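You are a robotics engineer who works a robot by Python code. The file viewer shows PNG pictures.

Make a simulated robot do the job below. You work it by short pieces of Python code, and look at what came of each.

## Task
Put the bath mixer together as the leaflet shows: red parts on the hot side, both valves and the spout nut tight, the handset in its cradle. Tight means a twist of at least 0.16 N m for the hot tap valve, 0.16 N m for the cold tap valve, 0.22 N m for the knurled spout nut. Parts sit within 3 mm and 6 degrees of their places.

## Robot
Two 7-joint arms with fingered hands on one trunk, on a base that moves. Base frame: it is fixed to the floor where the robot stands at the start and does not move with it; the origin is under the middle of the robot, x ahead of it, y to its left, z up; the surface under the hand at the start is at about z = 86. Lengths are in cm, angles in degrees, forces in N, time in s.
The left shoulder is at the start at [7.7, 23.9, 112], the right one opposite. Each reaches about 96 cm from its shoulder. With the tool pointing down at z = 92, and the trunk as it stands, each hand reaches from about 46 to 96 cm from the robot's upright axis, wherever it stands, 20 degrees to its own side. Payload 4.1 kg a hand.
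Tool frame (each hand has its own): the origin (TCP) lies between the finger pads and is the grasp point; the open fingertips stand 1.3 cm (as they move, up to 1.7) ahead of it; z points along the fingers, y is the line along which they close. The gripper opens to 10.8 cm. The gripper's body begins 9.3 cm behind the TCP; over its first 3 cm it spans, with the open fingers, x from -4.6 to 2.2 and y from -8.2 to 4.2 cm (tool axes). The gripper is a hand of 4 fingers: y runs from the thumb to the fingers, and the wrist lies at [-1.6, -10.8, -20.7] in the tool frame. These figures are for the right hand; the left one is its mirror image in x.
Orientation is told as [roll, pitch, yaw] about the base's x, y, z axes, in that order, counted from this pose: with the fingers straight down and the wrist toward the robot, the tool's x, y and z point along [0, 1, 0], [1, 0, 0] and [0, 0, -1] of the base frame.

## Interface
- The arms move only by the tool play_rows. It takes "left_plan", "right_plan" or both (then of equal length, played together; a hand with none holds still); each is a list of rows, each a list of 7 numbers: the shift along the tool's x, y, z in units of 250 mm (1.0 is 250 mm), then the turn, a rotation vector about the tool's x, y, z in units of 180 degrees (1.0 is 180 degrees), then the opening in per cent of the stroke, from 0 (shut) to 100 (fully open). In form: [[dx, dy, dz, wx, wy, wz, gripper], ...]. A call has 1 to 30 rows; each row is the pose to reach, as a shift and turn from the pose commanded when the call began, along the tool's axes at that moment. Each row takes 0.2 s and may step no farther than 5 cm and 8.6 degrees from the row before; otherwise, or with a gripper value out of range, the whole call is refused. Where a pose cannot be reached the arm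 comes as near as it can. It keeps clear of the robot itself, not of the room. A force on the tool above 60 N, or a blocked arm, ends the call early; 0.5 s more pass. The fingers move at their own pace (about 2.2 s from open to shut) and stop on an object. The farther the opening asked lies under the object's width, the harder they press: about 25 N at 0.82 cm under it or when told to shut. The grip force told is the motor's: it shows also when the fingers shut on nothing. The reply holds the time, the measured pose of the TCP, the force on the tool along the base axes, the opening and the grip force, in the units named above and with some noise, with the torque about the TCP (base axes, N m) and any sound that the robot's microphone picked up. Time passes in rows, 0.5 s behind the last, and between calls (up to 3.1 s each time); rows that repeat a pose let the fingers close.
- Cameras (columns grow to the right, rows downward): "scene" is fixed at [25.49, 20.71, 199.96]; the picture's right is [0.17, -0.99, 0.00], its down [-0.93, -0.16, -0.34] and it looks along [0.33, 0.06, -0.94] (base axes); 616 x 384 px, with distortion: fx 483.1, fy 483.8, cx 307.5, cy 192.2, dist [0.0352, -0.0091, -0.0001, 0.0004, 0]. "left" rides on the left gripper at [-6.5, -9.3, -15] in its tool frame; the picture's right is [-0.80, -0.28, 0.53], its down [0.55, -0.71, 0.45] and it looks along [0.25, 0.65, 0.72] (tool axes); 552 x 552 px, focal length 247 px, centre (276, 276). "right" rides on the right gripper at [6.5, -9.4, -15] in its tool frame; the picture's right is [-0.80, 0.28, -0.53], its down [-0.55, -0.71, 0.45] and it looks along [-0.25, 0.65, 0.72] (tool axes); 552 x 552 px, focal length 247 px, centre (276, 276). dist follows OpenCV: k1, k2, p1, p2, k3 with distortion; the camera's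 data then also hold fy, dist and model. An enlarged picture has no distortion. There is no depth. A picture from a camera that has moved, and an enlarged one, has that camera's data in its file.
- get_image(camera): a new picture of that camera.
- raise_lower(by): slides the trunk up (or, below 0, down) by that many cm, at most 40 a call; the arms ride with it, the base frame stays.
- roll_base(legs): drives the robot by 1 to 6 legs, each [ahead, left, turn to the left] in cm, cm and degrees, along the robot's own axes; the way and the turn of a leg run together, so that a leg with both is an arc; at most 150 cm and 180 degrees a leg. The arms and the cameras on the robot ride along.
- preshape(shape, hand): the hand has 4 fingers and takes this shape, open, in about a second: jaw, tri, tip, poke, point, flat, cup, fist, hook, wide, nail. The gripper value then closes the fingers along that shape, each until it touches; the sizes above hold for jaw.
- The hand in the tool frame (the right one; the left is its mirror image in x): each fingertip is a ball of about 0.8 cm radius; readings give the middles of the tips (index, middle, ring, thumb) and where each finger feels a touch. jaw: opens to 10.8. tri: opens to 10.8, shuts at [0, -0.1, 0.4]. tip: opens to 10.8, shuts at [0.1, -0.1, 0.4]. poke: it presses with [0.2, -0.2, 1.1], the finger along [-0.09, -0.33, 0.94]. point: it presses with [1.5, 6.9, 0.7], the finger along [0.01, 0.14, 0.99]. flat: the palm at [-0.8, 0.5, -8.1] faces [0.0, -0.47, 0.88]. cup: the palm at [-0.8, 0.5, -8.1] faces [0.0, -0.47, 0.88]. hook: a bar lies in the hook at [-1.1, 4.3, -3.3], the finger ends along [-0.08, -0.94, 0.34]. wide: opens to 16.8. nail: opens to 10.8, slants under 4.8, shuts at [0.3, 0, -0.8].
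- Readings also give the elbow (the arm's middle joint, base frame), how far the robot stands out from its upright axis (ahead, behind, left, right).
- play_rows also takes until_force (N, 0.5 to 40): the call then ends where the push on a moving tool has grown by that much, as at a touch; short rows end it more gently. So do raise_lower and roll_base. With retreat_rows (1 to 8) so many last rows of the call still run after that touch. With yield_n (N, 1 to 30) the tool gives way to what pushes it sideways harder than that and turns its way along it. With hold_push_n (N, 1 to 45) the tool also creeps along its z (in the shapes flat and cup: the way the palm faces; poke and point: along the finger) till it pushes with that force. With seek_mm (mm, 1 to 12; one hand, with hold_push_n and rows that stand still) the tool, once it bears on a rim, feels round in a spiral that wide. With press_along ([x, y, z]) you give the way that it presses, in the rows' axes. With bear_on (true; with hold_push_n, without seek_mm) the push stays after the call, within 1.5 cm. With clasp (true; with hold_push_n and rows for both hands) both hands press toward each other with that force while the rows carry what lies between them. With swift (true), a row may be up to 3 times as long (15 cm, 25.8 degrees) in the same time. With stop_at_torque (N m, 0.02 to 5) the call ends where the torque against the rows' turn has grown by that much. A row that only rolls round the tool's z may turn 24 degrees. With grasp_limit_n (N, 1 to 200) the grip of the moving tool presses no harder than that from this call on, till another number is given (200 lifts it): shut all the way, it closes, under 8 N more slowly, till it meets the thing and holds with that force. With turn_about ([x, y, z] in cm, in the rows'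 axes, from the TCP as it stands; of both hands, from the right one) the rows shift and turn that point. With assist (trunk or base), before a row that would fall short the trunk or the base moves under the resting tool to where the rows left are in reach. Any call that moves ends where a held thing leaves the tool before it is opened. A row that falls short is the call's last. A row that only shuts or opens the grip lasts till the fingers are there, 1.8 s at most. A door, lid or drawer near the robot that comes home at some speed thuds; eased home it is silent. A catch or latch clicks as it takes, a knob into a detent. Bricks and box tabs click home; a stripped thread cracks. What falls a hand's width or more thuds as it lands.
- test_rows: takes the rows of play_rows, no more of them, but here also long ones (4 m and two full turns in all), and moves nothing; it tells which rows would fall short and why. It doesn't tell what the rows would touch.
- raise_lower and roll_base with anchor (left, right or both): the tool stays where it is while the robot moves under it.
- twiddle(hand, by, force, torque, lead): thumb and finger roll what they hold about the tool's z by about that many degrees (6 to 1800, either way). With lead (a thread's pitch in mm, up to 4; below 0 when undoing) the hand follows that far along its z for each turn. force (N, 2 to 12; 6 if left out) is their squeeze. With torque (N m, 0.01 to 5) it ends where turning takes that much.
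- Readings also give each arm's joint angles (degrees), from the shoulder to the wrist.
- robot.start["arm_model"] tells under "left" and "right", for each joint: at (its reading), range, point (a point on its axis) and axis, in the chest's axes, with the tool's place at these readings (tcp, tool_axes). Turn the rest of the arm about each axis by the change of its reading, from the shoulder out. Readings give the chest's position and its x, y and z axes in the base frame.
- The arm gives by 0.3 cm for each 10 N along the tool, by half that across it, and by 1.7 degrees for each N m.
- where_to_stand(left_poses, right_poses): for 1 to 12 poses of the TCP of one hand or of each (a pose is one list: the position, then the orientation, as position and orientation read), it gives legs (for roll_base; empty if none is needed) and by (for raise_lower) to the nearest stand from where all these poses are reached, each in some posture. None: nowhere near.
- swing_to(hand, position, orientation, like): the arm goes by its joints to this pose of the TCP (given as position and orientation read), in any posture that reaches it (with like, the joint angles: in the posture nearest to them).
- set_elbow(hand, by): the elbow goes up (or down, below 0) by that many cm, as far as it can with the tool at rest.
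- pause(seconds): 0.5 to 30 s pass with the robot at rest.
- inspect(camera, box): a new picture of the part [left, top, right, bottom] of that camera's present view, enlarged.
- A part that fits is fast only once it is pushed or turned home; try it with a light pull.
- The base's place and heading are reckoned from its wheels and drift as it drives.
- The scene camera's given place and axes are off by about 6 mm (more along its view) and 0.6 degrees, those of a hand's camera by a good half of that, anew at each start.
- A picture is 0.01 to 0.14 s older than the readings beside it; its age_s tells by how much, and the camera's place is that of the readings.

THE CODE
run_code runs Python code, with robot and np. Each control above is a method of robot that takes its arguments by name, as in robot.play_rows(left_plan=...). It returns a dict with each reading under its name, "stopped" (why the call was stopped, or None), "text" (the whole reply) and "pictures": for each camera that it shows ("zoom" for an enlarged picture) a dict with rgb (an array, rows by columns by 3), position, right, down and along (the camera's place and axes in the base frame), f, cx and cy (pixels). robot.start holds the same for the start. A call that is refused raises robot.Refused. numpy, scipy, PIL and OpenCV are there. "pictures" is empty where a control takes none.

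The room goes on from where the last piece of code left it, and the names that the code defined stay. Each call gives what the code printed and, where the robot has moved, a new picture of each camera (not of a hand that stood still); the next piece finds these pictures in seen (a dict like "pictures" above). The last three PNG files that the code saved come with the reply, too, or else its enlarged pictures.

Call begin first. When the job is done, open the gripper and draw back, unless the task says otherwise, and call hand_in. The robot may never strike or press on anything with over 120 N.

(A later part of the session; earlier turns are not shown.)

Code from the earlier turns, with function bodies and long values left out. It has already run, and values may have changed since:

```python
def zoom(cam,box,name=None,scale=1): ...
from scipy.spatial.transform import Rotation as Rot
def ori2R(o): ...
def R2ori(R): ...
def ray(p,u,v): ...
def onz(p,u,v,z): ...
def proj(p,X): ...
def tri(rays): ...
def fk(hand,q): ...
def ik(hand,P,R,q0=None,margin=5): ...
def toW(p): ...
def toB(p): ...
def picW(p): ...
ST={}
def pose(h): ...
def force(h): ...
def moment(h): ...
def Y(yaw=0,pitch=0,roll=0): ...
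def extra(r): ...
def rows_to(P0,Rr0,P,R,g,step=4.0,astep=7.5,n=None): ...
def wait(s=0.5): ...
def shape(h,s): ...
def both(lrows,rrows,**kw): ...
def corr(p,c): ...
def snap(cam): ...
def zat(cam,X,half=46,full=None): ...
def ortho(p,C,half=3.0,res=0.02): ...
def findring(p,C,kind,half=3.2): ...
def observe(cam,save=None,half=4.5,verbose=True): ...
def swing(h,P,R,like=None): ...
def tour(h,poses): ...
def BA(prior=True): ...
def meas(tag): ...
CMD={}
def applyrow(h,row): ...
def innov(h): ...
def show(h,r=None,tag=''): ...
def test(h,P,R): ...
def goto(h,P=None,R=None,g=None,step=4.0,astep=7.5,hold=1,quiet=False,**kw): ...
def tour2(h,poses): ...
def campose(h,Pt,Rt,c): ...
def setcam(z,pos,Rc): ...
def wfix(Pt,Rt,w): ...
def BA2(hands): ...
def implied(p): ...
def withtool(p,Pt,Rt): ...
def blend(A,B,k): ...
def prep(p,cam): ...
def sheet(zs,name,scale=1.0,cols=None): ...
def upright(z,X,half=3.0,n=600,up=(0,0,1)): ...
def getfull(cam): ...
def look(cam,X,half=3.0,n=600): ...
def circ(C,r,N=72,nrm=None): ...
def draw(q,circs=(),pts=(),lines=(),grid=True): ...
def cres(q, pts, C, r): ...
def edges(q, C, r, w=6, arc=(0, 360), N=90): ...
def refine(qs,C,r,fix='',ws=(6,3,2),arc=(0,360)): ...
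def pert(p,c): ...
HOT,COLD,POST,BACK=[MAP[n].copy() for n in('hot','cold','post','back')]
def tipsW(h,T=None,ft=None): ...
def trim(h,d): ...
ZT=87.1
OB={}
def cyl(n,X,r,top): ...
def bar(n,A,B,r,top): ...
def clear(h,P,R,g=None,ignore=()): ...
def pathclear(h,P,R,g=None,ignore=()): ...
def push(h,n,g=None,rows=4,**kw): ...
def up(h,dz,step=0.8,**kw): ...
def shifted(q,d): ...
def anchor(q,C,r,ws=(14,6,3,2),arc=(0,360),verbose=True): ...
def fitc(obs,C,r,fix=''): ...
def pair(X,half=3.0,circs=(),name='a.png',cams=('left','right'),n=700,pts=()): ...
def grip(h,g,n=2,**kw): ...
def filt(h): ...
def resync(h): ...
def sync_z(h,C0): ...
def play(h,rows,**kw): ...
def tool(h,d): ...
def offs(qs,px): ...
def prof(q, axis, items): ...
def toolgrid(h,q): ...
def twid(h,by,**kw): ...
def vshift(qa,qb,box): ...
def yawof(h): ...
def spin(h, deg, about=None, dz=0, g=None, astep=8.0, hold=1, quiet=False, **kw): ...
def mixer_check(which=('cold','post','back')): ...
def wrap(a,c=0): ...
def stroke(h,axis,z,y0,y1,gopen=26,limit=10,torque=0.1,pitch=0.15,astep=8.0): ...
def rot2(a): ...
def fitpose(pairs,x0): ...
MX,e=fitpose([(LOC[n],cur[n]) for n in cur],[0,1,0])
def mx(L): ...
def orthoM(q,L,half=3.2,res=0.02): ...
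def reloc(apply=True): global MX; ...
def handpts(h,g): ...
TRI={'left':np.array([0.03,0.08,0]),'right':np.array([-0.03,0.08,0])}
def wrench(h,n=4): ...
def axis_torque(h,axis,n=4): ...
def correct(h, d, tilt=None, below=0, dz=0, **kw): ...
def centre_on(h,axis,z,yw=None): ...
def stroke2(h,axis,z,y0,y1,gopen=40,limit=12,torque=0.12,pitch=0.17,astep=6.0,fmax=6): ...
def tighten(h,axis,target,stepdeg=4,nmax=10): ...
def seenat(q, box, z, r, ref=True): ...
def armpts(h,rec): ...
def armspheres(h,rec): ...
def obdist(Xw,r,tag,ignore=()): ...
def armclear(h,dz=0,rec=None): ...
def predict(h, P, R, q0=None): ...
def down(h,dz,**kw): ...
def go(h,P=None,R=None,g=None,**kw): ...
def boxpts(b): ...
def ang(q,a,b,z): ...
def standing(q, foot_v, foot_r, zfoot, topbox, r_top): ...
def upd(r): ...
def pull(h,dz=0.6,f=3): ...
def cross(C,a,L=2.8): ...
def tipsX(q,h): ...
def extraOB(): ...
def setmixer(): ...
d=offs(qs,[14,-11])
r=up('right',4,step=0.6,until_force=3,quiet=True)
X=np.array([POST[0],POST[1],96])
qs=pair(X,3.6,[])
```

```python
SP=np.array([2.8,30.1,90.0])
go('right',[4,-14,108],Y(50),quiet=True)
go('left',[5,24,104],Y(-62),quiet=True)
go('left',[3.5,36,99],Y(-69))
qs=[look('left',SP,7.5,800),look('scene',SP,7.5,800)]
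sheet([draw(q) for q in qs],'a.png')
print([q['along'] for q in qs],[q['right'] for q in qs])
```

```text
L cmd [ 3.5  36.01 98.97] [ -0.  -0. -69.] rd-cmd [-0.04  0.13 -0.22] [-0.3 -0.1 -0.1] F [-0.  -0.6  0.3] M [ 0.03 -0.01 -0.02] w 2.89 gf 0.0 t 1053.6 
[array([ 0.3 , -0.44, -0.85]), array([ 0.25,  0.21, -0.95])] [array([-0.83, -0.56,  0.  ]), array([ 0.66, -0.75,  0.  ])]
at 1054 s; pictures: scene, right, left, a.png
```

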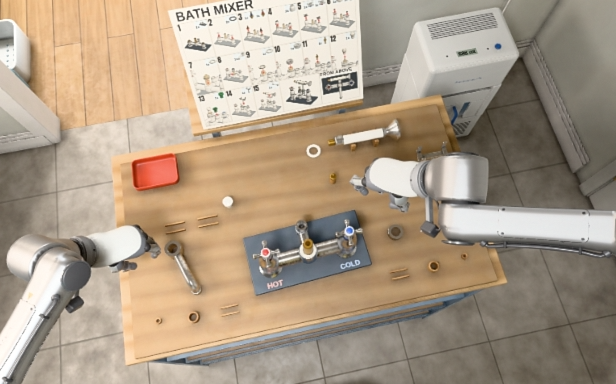

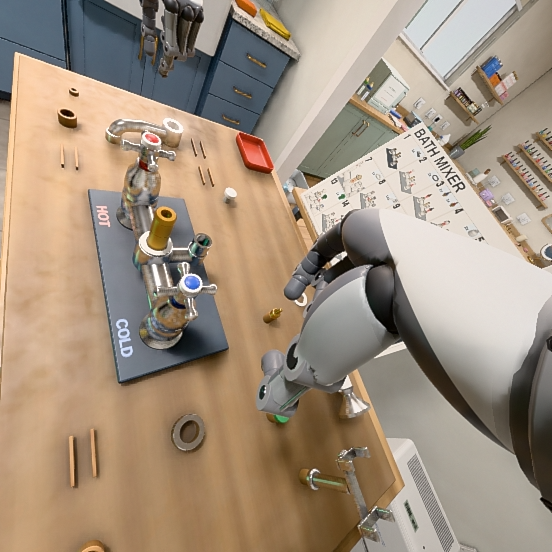

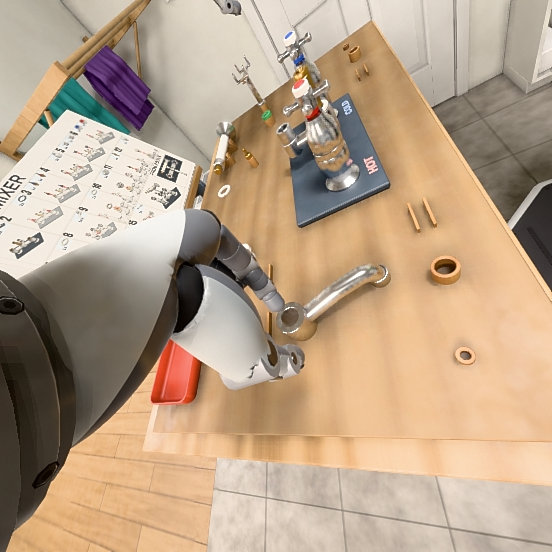

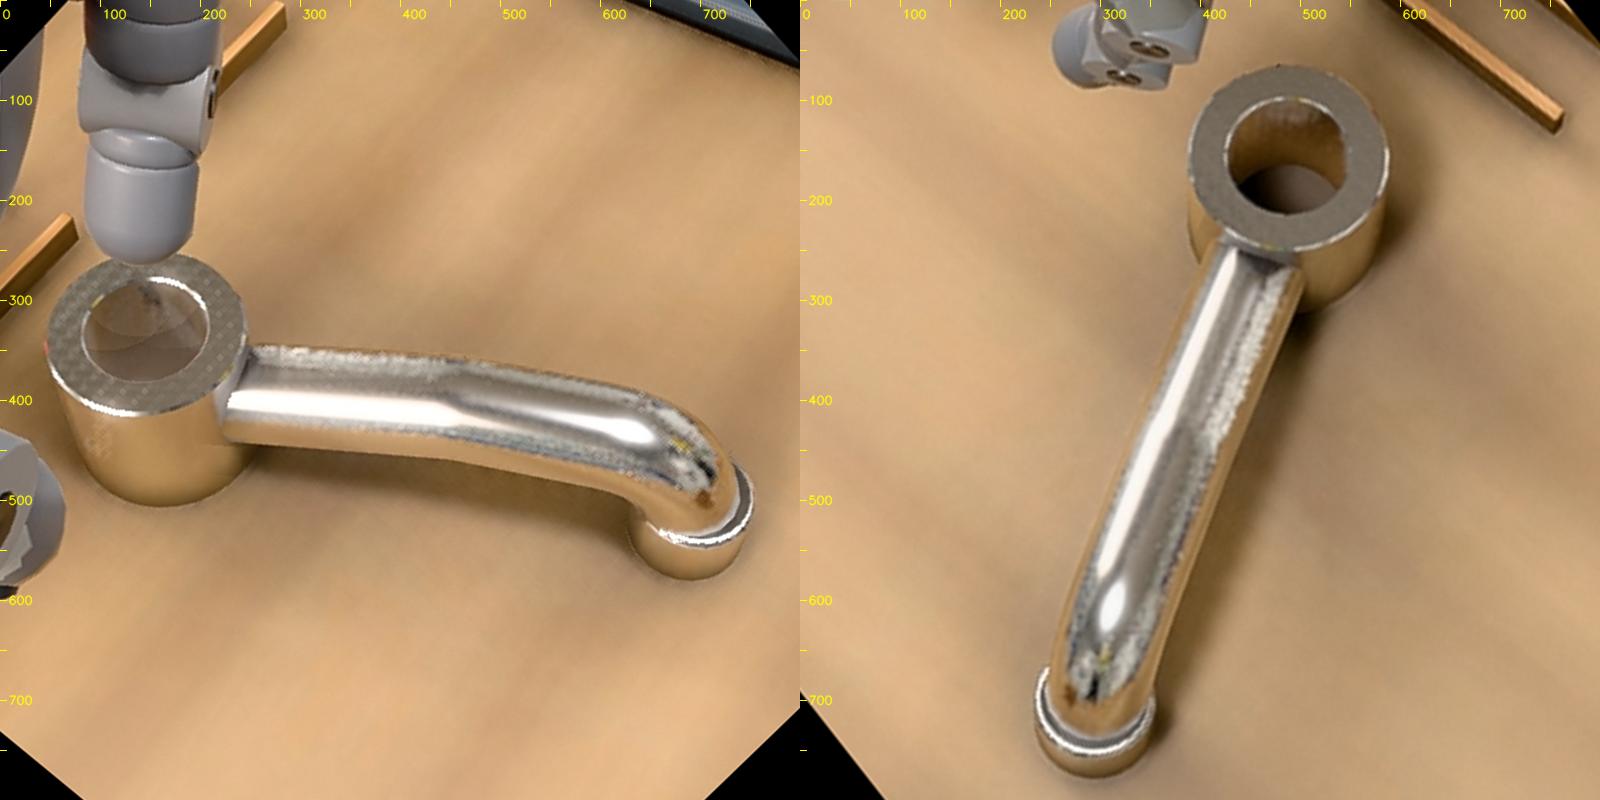

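```python
ql,qsn=qs
hubL=[(47,340),(247,335),(140,416),(185,259),(60,375),(220,390)]
hubS=boxpts((388,590,64,252))
C,r,e=fitc([(ql,hubL),(qsn,hubS)],np.array([7.35,31.9,90.5]),1.85); print('hub top',C,r,e)
C2,r2,e=refine([ql,qsn],C,r); print(C2,r2,e); SH=C2
prof(ql,SH,{'foot':(75,252,506)})
print(standing(ql,506,r2,ZT,(47,247,252,416),r2))
T,rt,e=fitc([(ql,[(628,530),(690,580),(645,563),(735,560)]),(qsn,[(238,725),(293,778),(350,735),(255,762),(335,762)])],np.array([-2.5,28.1,ZT]),1.1,fix='z'); print('tip foot',T,rt,e)
d=T-SH; SA=np.degrees(np.arctan2(d[1],d[0]))%360; print('dir',SA,np.hypot(*d[:2]))
u=np.r_[d[:2]/np.hypot(*d[:2]),0]; nrm=np.array([-u[1],u[0],0])
def onplane(q,uu,vv,P0,n):
    o,dv=ray(q,uu,vv) if isinstance(ray(q,uu,vv),tuple) else (q['position'],ray(q,uu,vv))
    return o+dv*((P0-o)@n)/(dv@n)
for uu,v0,v1 in((260,345,443),(350,349,451),(450,359,462),(550,376,480),(610,388,497)):
    X=onplane(ql,uu,(v0+v1)/2,SH,nrm); dist=np.linalg.norm(X-ql['position'])/np.linalg.norm(ql['X']-ql['position'])
    print('s',round((X-SH)@u,2),'z',round(X[2],2),'r',round((v1-v0)/2*15/800*dist,2))
```

```text
hub top [ 7.34 31.84 90.64] 1.877709363881062 0.0345736845128167
[ 7.37 31.85 90.66] 1.8831487959084445 0.008616587289637576
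   foot z 87.13 r 1.829
[ 7.4  31.79 90.55]
tip foot [-2.62 28.   87.1 ] 1.0796564032221228 0.004253608755108108
dir 201.10591936125616 10.70866587136533
s 2.12 z 89.19 r 0.96
s 3.93 z 89.62 r 0.97
s 5.87 z 89.94 r 0.96
s 7.76 z 90.01 r 0.97
s 8.89 z 89.91 r 1.02
at 1054 s; pictures: none, as the robot has not moved
```

```python
shape('left','tri'); play('left',[[0,0,0,0,0,0,40]])
SH=np.array([7.38,31.83,90.62]); uS=u.copy()
G=SH+uS*5.1; R=Y(SA-270); P=np.r_[G[:2],90.13]-R@TRI['left']
go('left',[P[0],P[1],99],R,quiet=True)
print(OB['spout'][0],OB['spout'][-1])
go('left',[P[0],P[1],93],R,ignore=('spout',),quiet=True)
r=down('left',93-90.13,step=0.3,until=2.5)
q=look('left',[G[0],G[1],89.8],6,800); sheet([draw(q,[(SH,1.87)],tipsX(q,'left'))],'a.png'); print(ST['left_fingertips'])
```

```text
(array([ 7.35, 31.88]), 1.9, 92) (array([-2.49, 28.11]), 1.9, 92)
down L cmd [ 2.56 30.06 90.12] [ -0.   -0.  -68.9] rd-cmd [ 0.08 -0.03 -0.07] [-0.2  0.  -0.2] F [ 0.5  0.1 -0.3] M [-0.01  0.    0.  ] w 4.37 gf 0.1 t 1061.0 >> left_mean force: [0.22, -0.06, -0.14]
[[-0.88, 2.91, 0.51], [1.0, 2.91, 0.37], [2.72, -0.77, -5.91], [0.19, -2.98, 0.32]]
at 1061 s; pictures: scene, left, a.png
```

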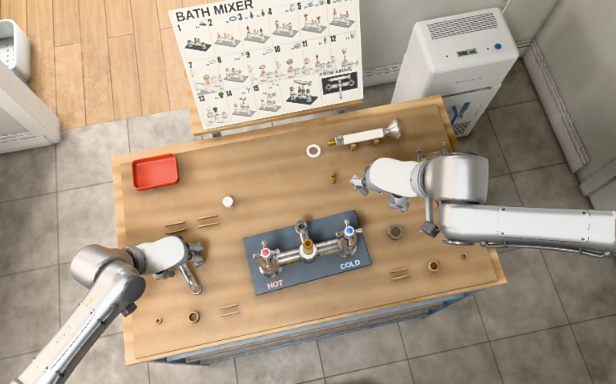

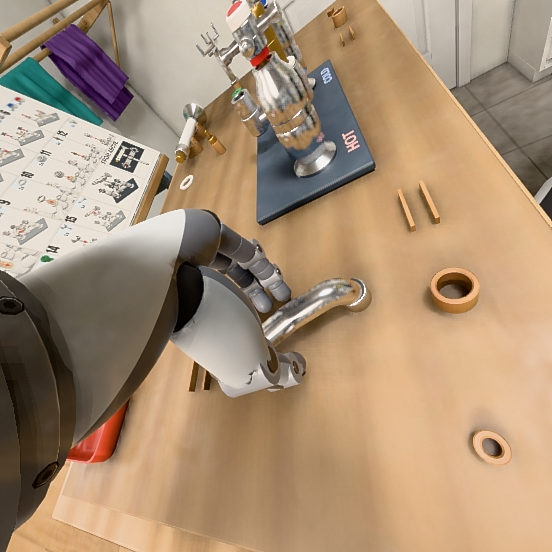

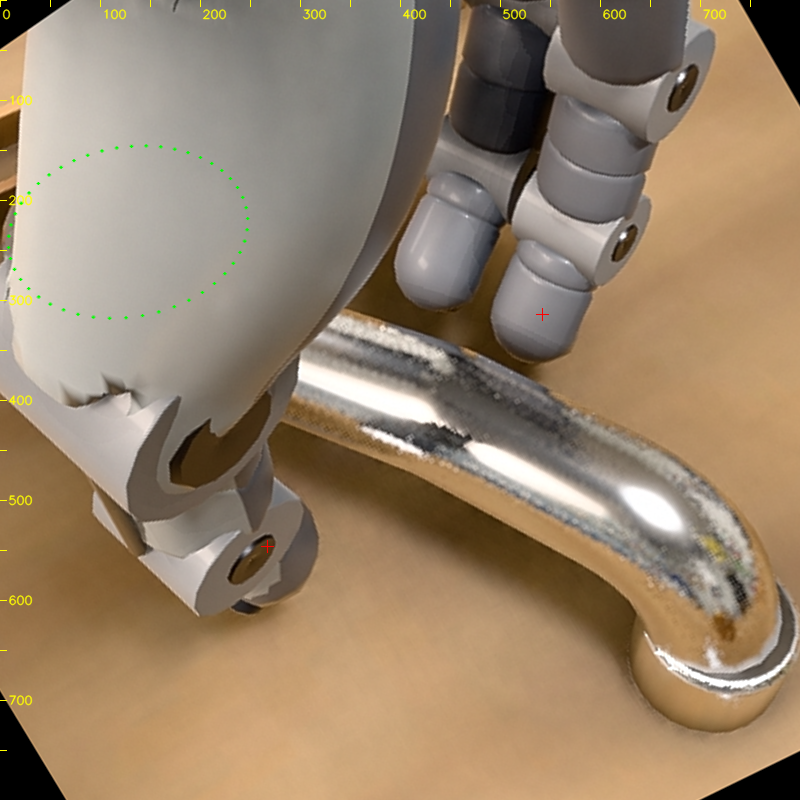

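```python
grip('left',0,3,grasp_limit_n=22)
qa=[look('left',CMD['left'][0]-[0,0,0.3],6,700)]
up('left',2.0,step=0.25,hold=3)
qa.append(look('left',CMD['left'][0]-[0,0,0.3],6,700))
sheet([draw(q) for q in qa],'a.png'); print(wrench('left',5))
HUBT=CMD['left'][1].T@(SH+[0,0,2.0]-CMD['left'][0]); print('hub top in tool',HUBT)
```

```text
grip L cmd [ 2.56 30.06 90.12] [ -0.   -0.  -68.9] rd-cmd [0.03 0.02 0.06] [-0.2  0.  -0.2] F [-0.7 -0.5  0.8] M [-0.01  0.03  0.  ] w 1.24 gf 21.6 t 1063.9 >> left_mean force: [0.06, -0.15, 0.08] | left_touch: [[-0.93, 0.77, 0.2], [1.01, 0.71, 0.41], -, [0.05, -0.91, 0.33]]
 L cmd [ 2.56 30.06 92.12] [ -0.   -0.  -68.9] rd-cmd [-0.01  0.   -0.  ] [-0.2  0.1 -0.2] F [ 0.5 -0.4 -1.2] M [-0.02  0.03 -0.01] w 1.23 gf 21.3 t 1066.8 >> left_mean force: [-0.26, 0.08, -1.86] | left_touch: [[-0.86, 0.85, 0.2], [1.14, 0.63, 0.32], -, [0.01, -0.84, 0.3]]
(array([-0.01,  0.08, -1.77]), array([ 0.01,  0.01, -0.02]))
hub top in tool [ 5.14  0.09 -0.5 ]
at 1069 s; pictures: scene, left, a.png
```

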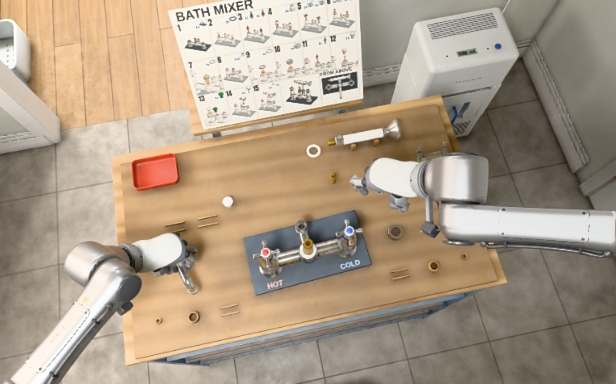

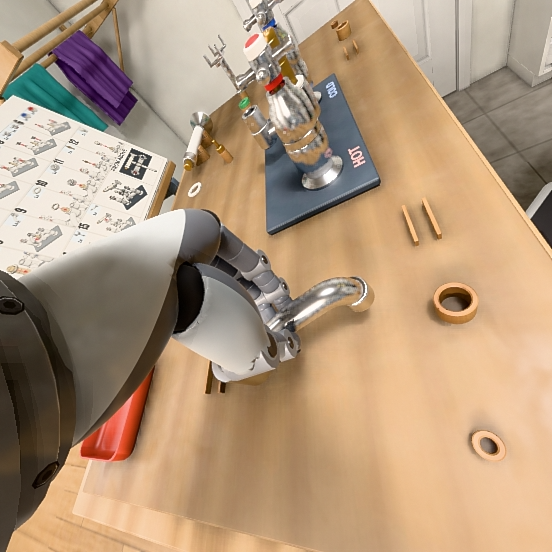

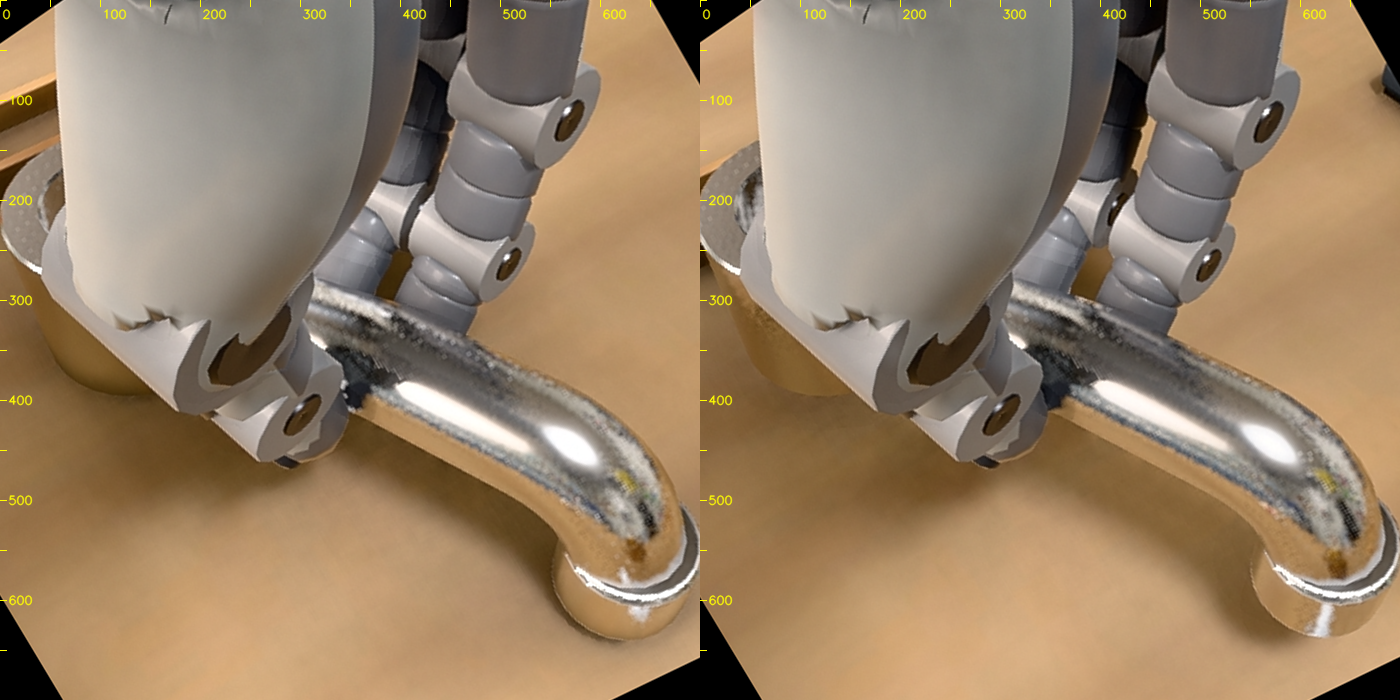

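```python
del OB['spout']
go('right',[4,-19,106],Y(60),quiet=True); go('right',[5,-19,100],Y(62),quiet=True)
go('left',[2.56,30.06,108.5],quiet=True,step=2.5)
R=Y(MX[2]-90); off=R@np.array([HUBT[0],HUBT[1],0]); P=np.array([POST[0],POST[1],108.5])-off
go('left',P,R,step=2.5,astep=4,quiet=True)
go('left',P-[0,0,3.7],R,step=0.6,ignore=('post',),until_force=3)
X=np.array([POST[0],POST[1],101.8])
qs=pair(X,4.0,[(POST,1.07),(CMD['left'][0]+tool('left',HUBT),1.87),(CMD['left'][0]+tool('left',HUBT)-[0,0,3.5],1.87)])
print([q['right'] for q in qs],[q['along'] for q in qs])
```

```text
L cmd [ -5.41   1.08 104.79] [  0.    0.  -86.3] rd-cmd [ 0.03  0.16 -0.08] [0.  0.  0.1] F [-0.  -0.3 -1.8] M [0.03 0.05 0.  ] w 1.2 gf 22.4 t 1080.3 >> left_touch: [[-1.11, 0.79, 0.29], [1.03, 0.67, 0.34], -, [0.02, -0.87, 0.27]]
[array([-0.59, -0.81,  0.  ]), array([ 0.98, -0.2 ,  0.  ])] [array([ 0.51, -0.37, -0.78]), array([ 0.18,  0.88, -0.45])]
at 1080 s; pictures: scene, right, left, a.png
```

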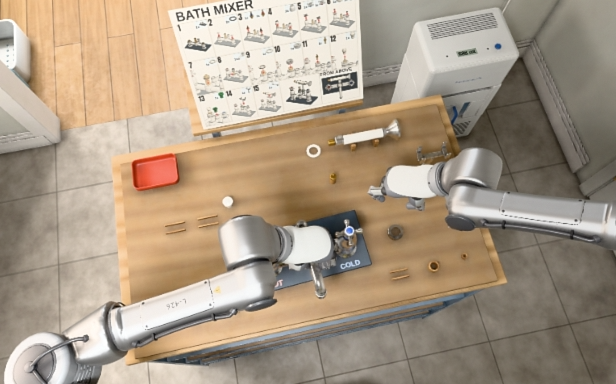

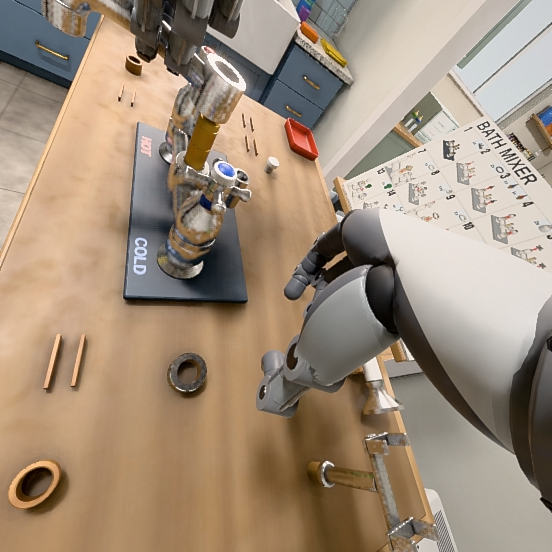

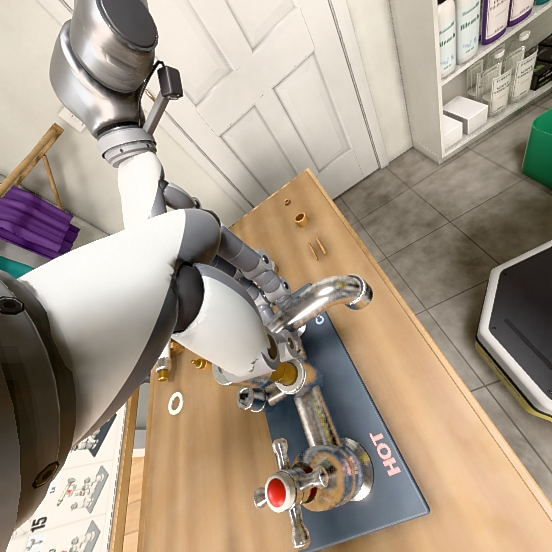

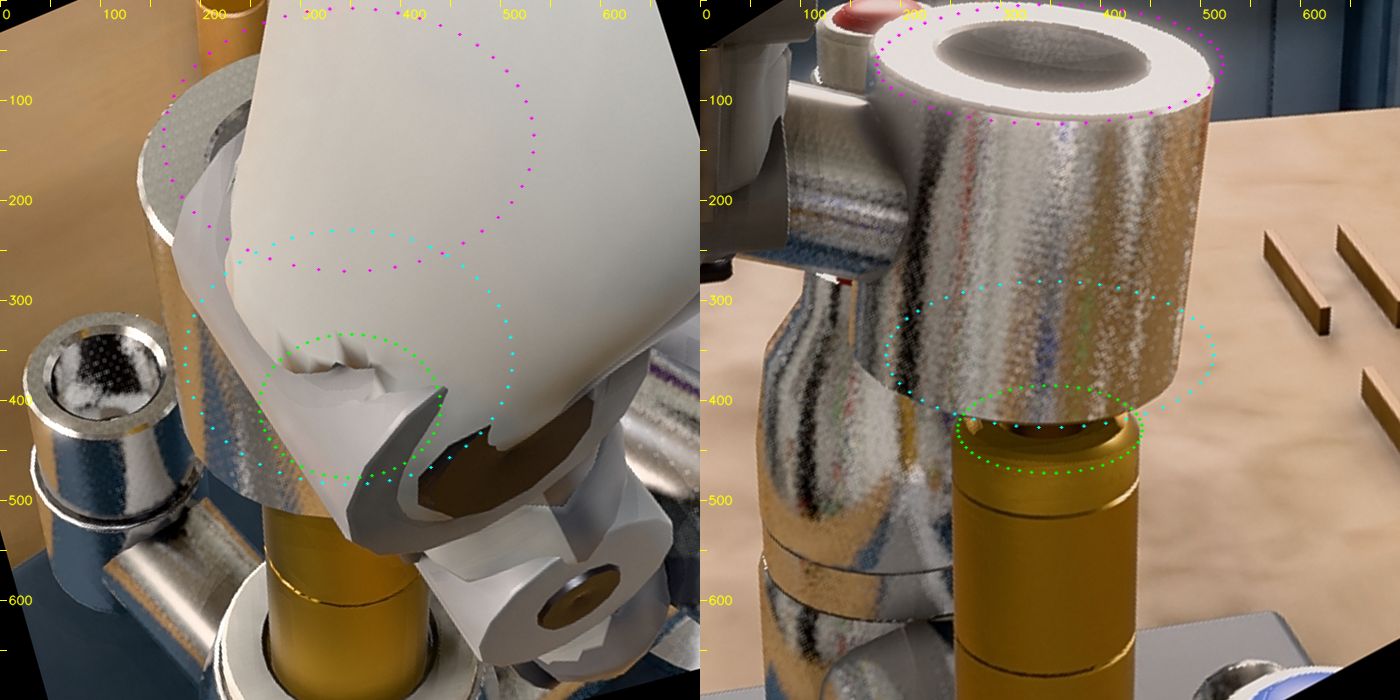

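```python
def correct2(h,piv,d,tilt=None,dz=0,**kw):
    P,R=CMD[h]; Rt=np.eye(3)
    if tilt is not None: Rt=Rot.align_vectors([[0,0,1]],[[tilt[0],tilt[1],1]])[0].as_matrix()
    return goto(h,piv+Rt@(P-piv)-np.array(d)+[0,0,dz],Rt@R,step=0.25,astep=1.0,hold=2,**kw)
piv=np.array([POST[0]-0.3,POST[1]+0.2,101.4])
correct2('left',piv,[-0.31,0.2,0],tilt=(0.095,0.0),quiet=True)
X=np.array([POST[0],POST[1],102.0])
def hubc(zb): return [(POST,1.07),([POST[0],POST[1],zb+3.5],1.87),([POST[0],POST[1],zb],1.87)]
qs=pair(X,4.0,hubc(101.4))
```

```text
at 1082 s; pictures: scene, left, a.png
```

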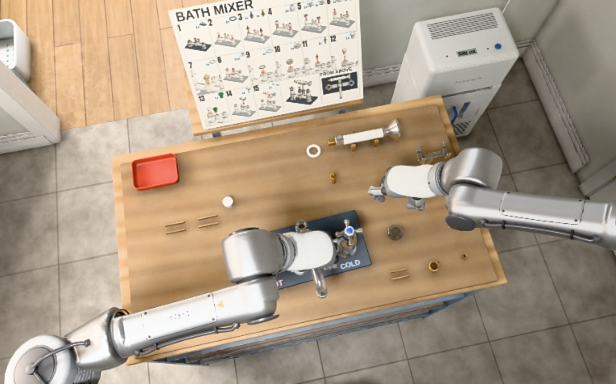

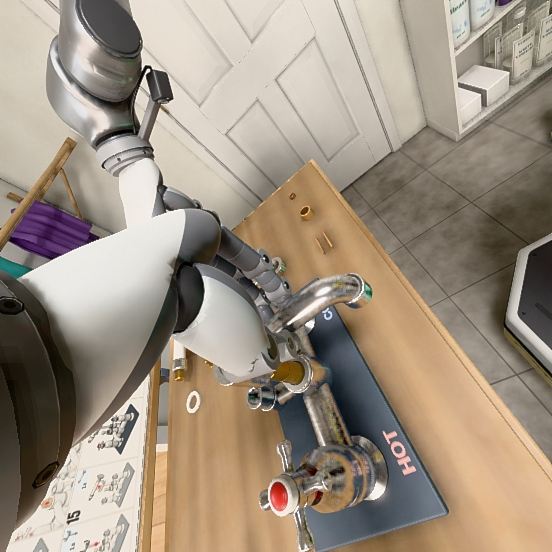

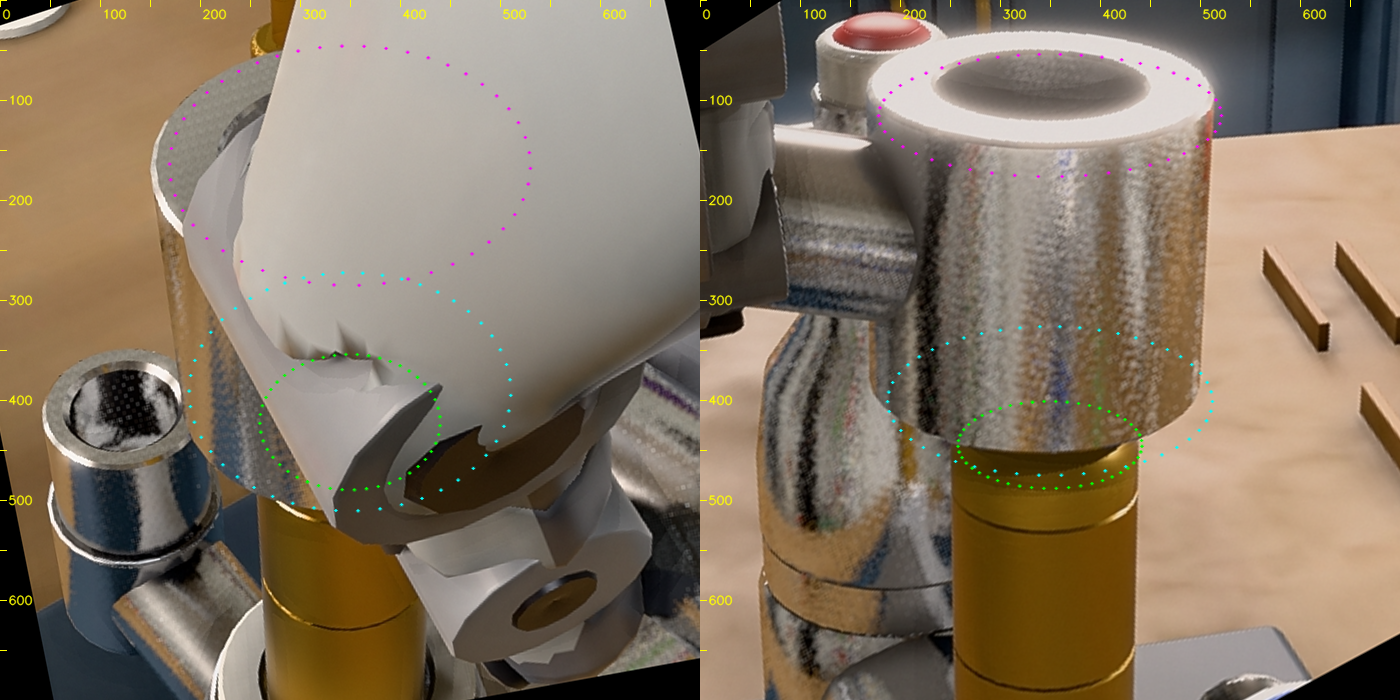

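```python
d=offs(qs,[-5,-10]); t=offs(qs,[-7,6.5])/3.5; print(d,t)
correct2('left',np.array([POST[0],POST[1],101.6]),d,tilt=t[:2],dz=-0.4,quiet=True)
r=down('left',1.3,step=0.1,until=2.5)
X=np.array([POST[0],POST[1],101.0])
qs=pair(X,4.0,hubc(100.0))
```

```text
[-0.09  0.13  0.  ] [0.02 0.01 0.  ]
down L cmd [ -5.37   0.72 102.49] [  6.8   0.2 -86.3] rd-cmd [-0.03 -0.04 -0.01] [0.1 0.2 0.1] F [ 0.3 -0.6 -1.7] M [0.01 0.05 0.  ] w 1.24 gf 22.6 t 1087.4 >> left_mean force: [-0.01, -0.26, -1.87] | left_touch: [[-0.87, 0.74, 0.31], [0.96, 0.67, 0.31], -, [-0.1, -0.96, 0.19]]
at 1087 s; pictures: scene, left, a.png
```

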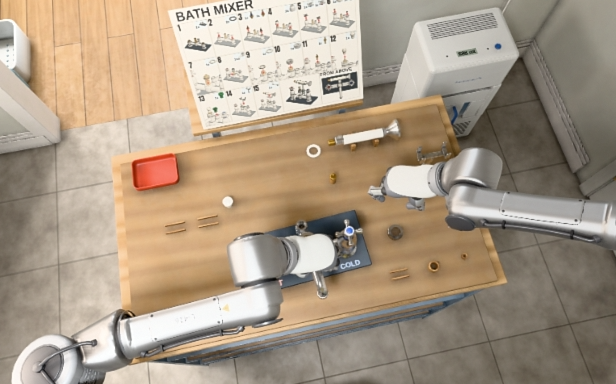

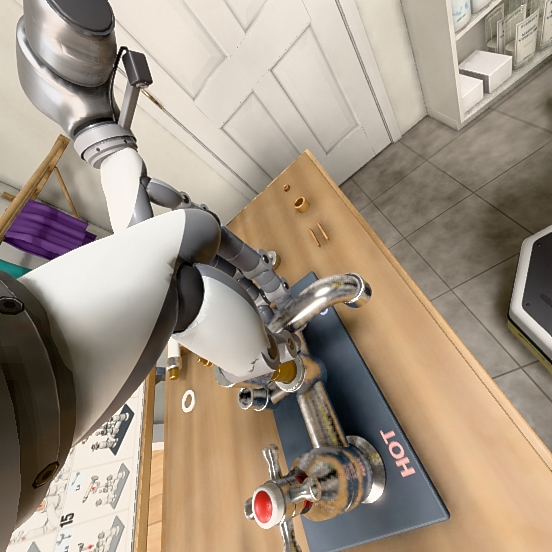

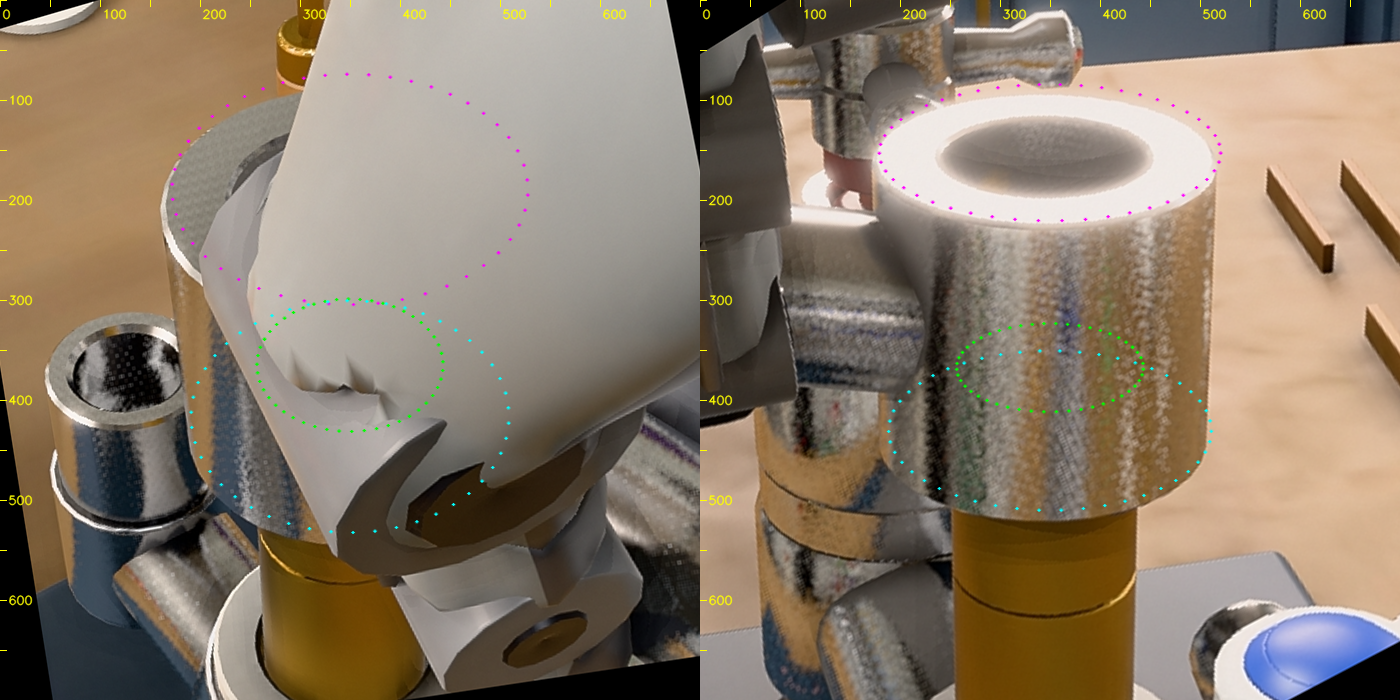

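```python
print(clear('left',CMD['left'][0]-[0,0,5],CMD['left'][1],14,ignore=('post',)))
r=down('left',2.4,step=0.15,until=2.5)
if not r['stopped']: r=down('left',2.7,step=0.12,until=2.5)
X=np.array([POST[0],POST[1],97.5])
qs=pair(X,4.5,hubc(95.1))
```

```text
[(2.33, 'body', 'fing'), (2.44, 'cold', 'ring'), (3.17, 'hot', 'thumb2')]
down L cmd [ -5.36   0.72 100.1 ] [  6.8   0.2 -86.3] rd-cmd [ 0.06 -0.09  0.12] [0.1 0.2 0.1] F [-0.1 -0.2 -1.1] M [ 0.02 -0.01  0.02] w 1.25 gf 21.5 t 1091.5 >> left_mean force: [0.07, -0.03, -2.1] | left_touch: [[-0.96, 0.74, 0.31], [0.98, 0.56, 0.33], -, [-0.09, -1.01, 0.26]]
down L cmd [-5.36  0.72 97.99] [  6.8   0.2 -86.3] rd-cmd [-0.03 -0.02  0.  ] [0.2 0.1 0.1] F [0.  0.3 0. ] M [ 0.02 -0.07  0.02] w 1.2 gf 21.9 t 1096.2 >> left_touch: [[-0.85, 0.64, 0.3], [0.95, 0.58, 0.36], -, [-0.04, -0.93, 0.3]] | stopped in row 21 (left hand): the force on the tool changed by as much as was asked; the commanded pose now lies on the row's line, as far along as the tool got
at 1096 s; pictures: scene, left, a.png
```

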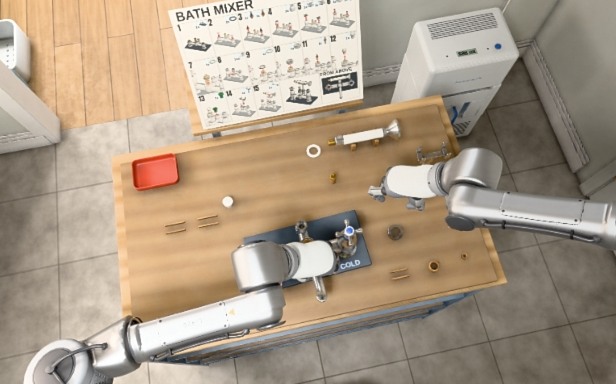

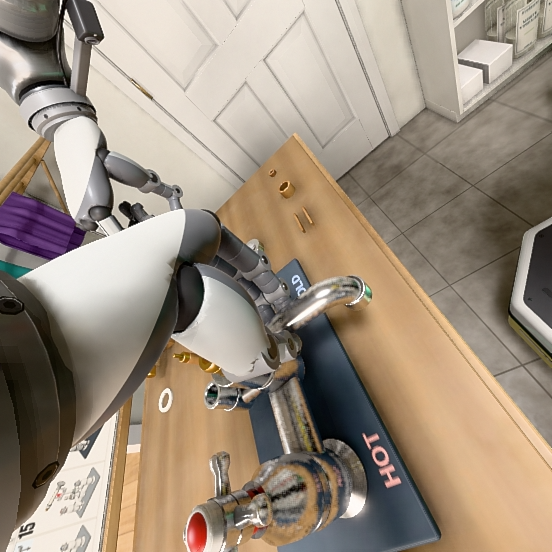

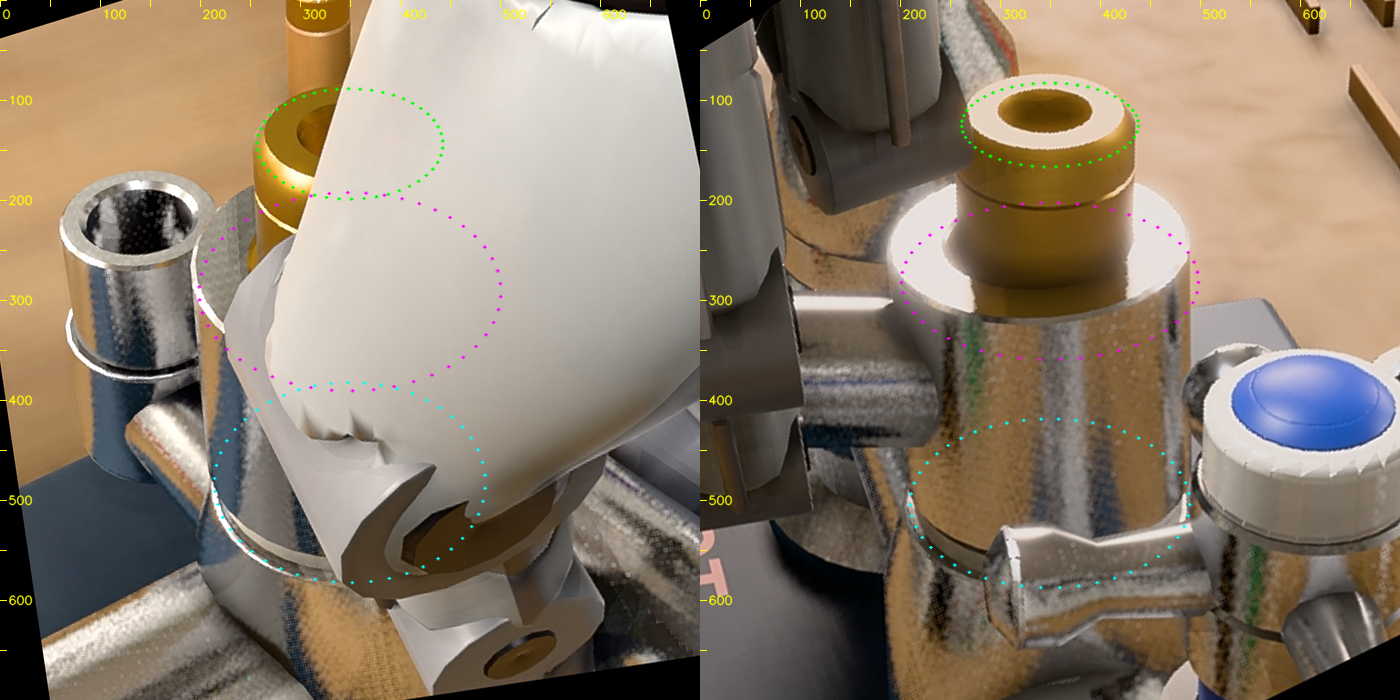

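```python
grip('left',38,2)
up('left',6,step=0.8,until_force=3,quiet=True)
go('left',[-5,6,109],Y(-70),quiet=True,ignore=('post',))
go('left',[0,22,108],Y(-62),quiet=True)
reloc()
def spoutOB():
    uu=rot2(MX[2])@np.array([-1.,0,0]); bar('spout',POST,POST+uu*10.7,1.15,99.4); OB['spout'].append((POST[:2],1.9,99.1))
spoutOB()
uu=rot2(MX[2])@np.array([-1.,0,0]); A=np.array([POST[0],POST[1],98.2]); X=A+uu*5
L=[(A+[0,0,-0.7]+uu*2,A+uu*6+[0,0,.2]),(A+uu*6+[0,0,.2],A+uu*9+[0,0,.2])]; Tp=np.r_[(A+uu*10.7)[:2],95.5]
qs=[look(c,X,8,600) for c in('scene','left','right')]
sheet([draw(q,[(Tp,1.08),([POST[0],POST[1],99.05],1.87)],[],L) for q in qs],'a.png')
```

```text
grip L cmd [-5.36  0.72 97.99] [  6.8   0.2 -86.3] rd-cmd [-0.04 -0.04  0.  ] [0.1 0.3 0.2] F [0.3 0.2 0.5] M [-0.01 -0.04  0.03] w 4.28 gf 0.1 t 1097.8 >> left_mean force: [-0.02, 0.09, 0.04]
  mark H moved [0.0, -0.0] 1.0
  mark C moved [0.0, 0.002] 1.0
  mixer [-0.279, 1.311, 3.667]
at 1104 s; pictures: scene, left, a.png
```

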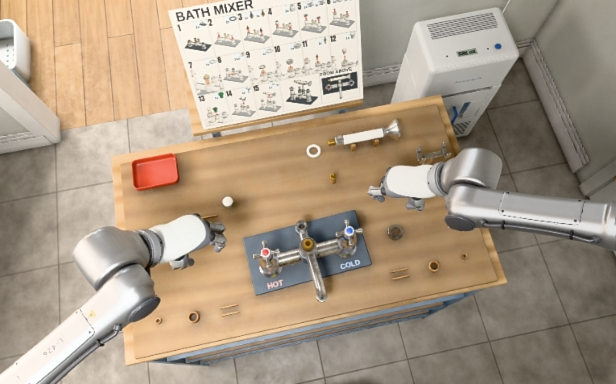

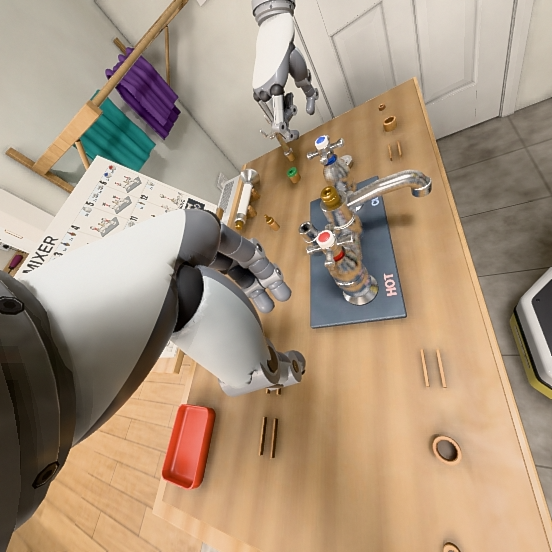

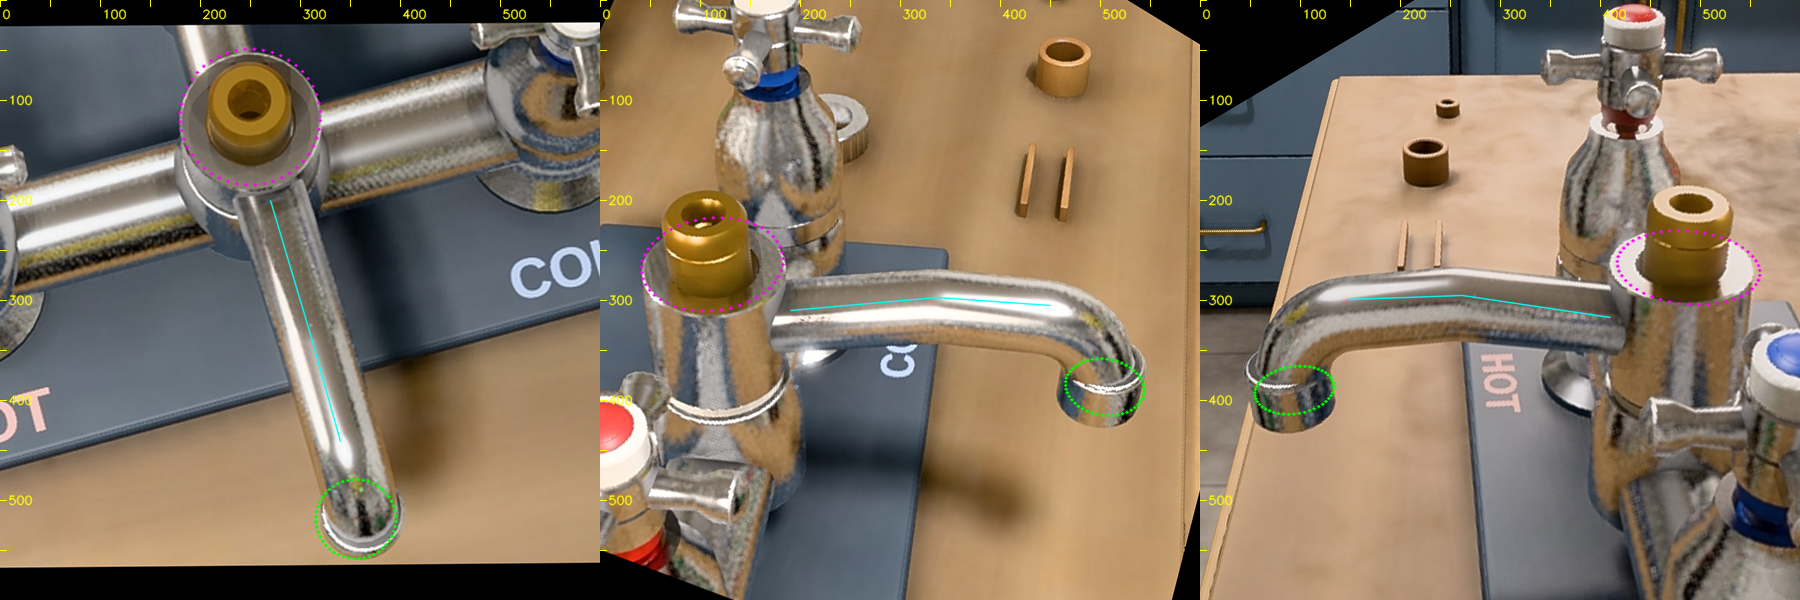

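```python
go('right',[5,-19,108],Y(30),quiet=True)
shape('right','tip'); play('right',[[0,0,0,0,0,0,22]])
go('left',[5,21,102],Y(-62),quiet=True)
R=Y(12); P=np.array([POST[0],POST[1],106])-R@np.array([-0.05,-0.05,0])
go('right',P,R,quiet=True)
goto('right',P-[0,0,3.4],step=0.8,until_force=2,quiet=True)
X=np.array([POST[0],POST[1],100.5])
qs=pair(X,4,[]); print(ST['right_fingertips'],ST['right_grip_width'])
```

```text
[[-0.04, 2.02, 0.43], [-0.97, -0.4, -5.11], [-2.7, -0.78, -5.93], [-0.05, -2.0, 0.34]] 2.42
at 1114 s; pictures: scene, right, left, a.png
```

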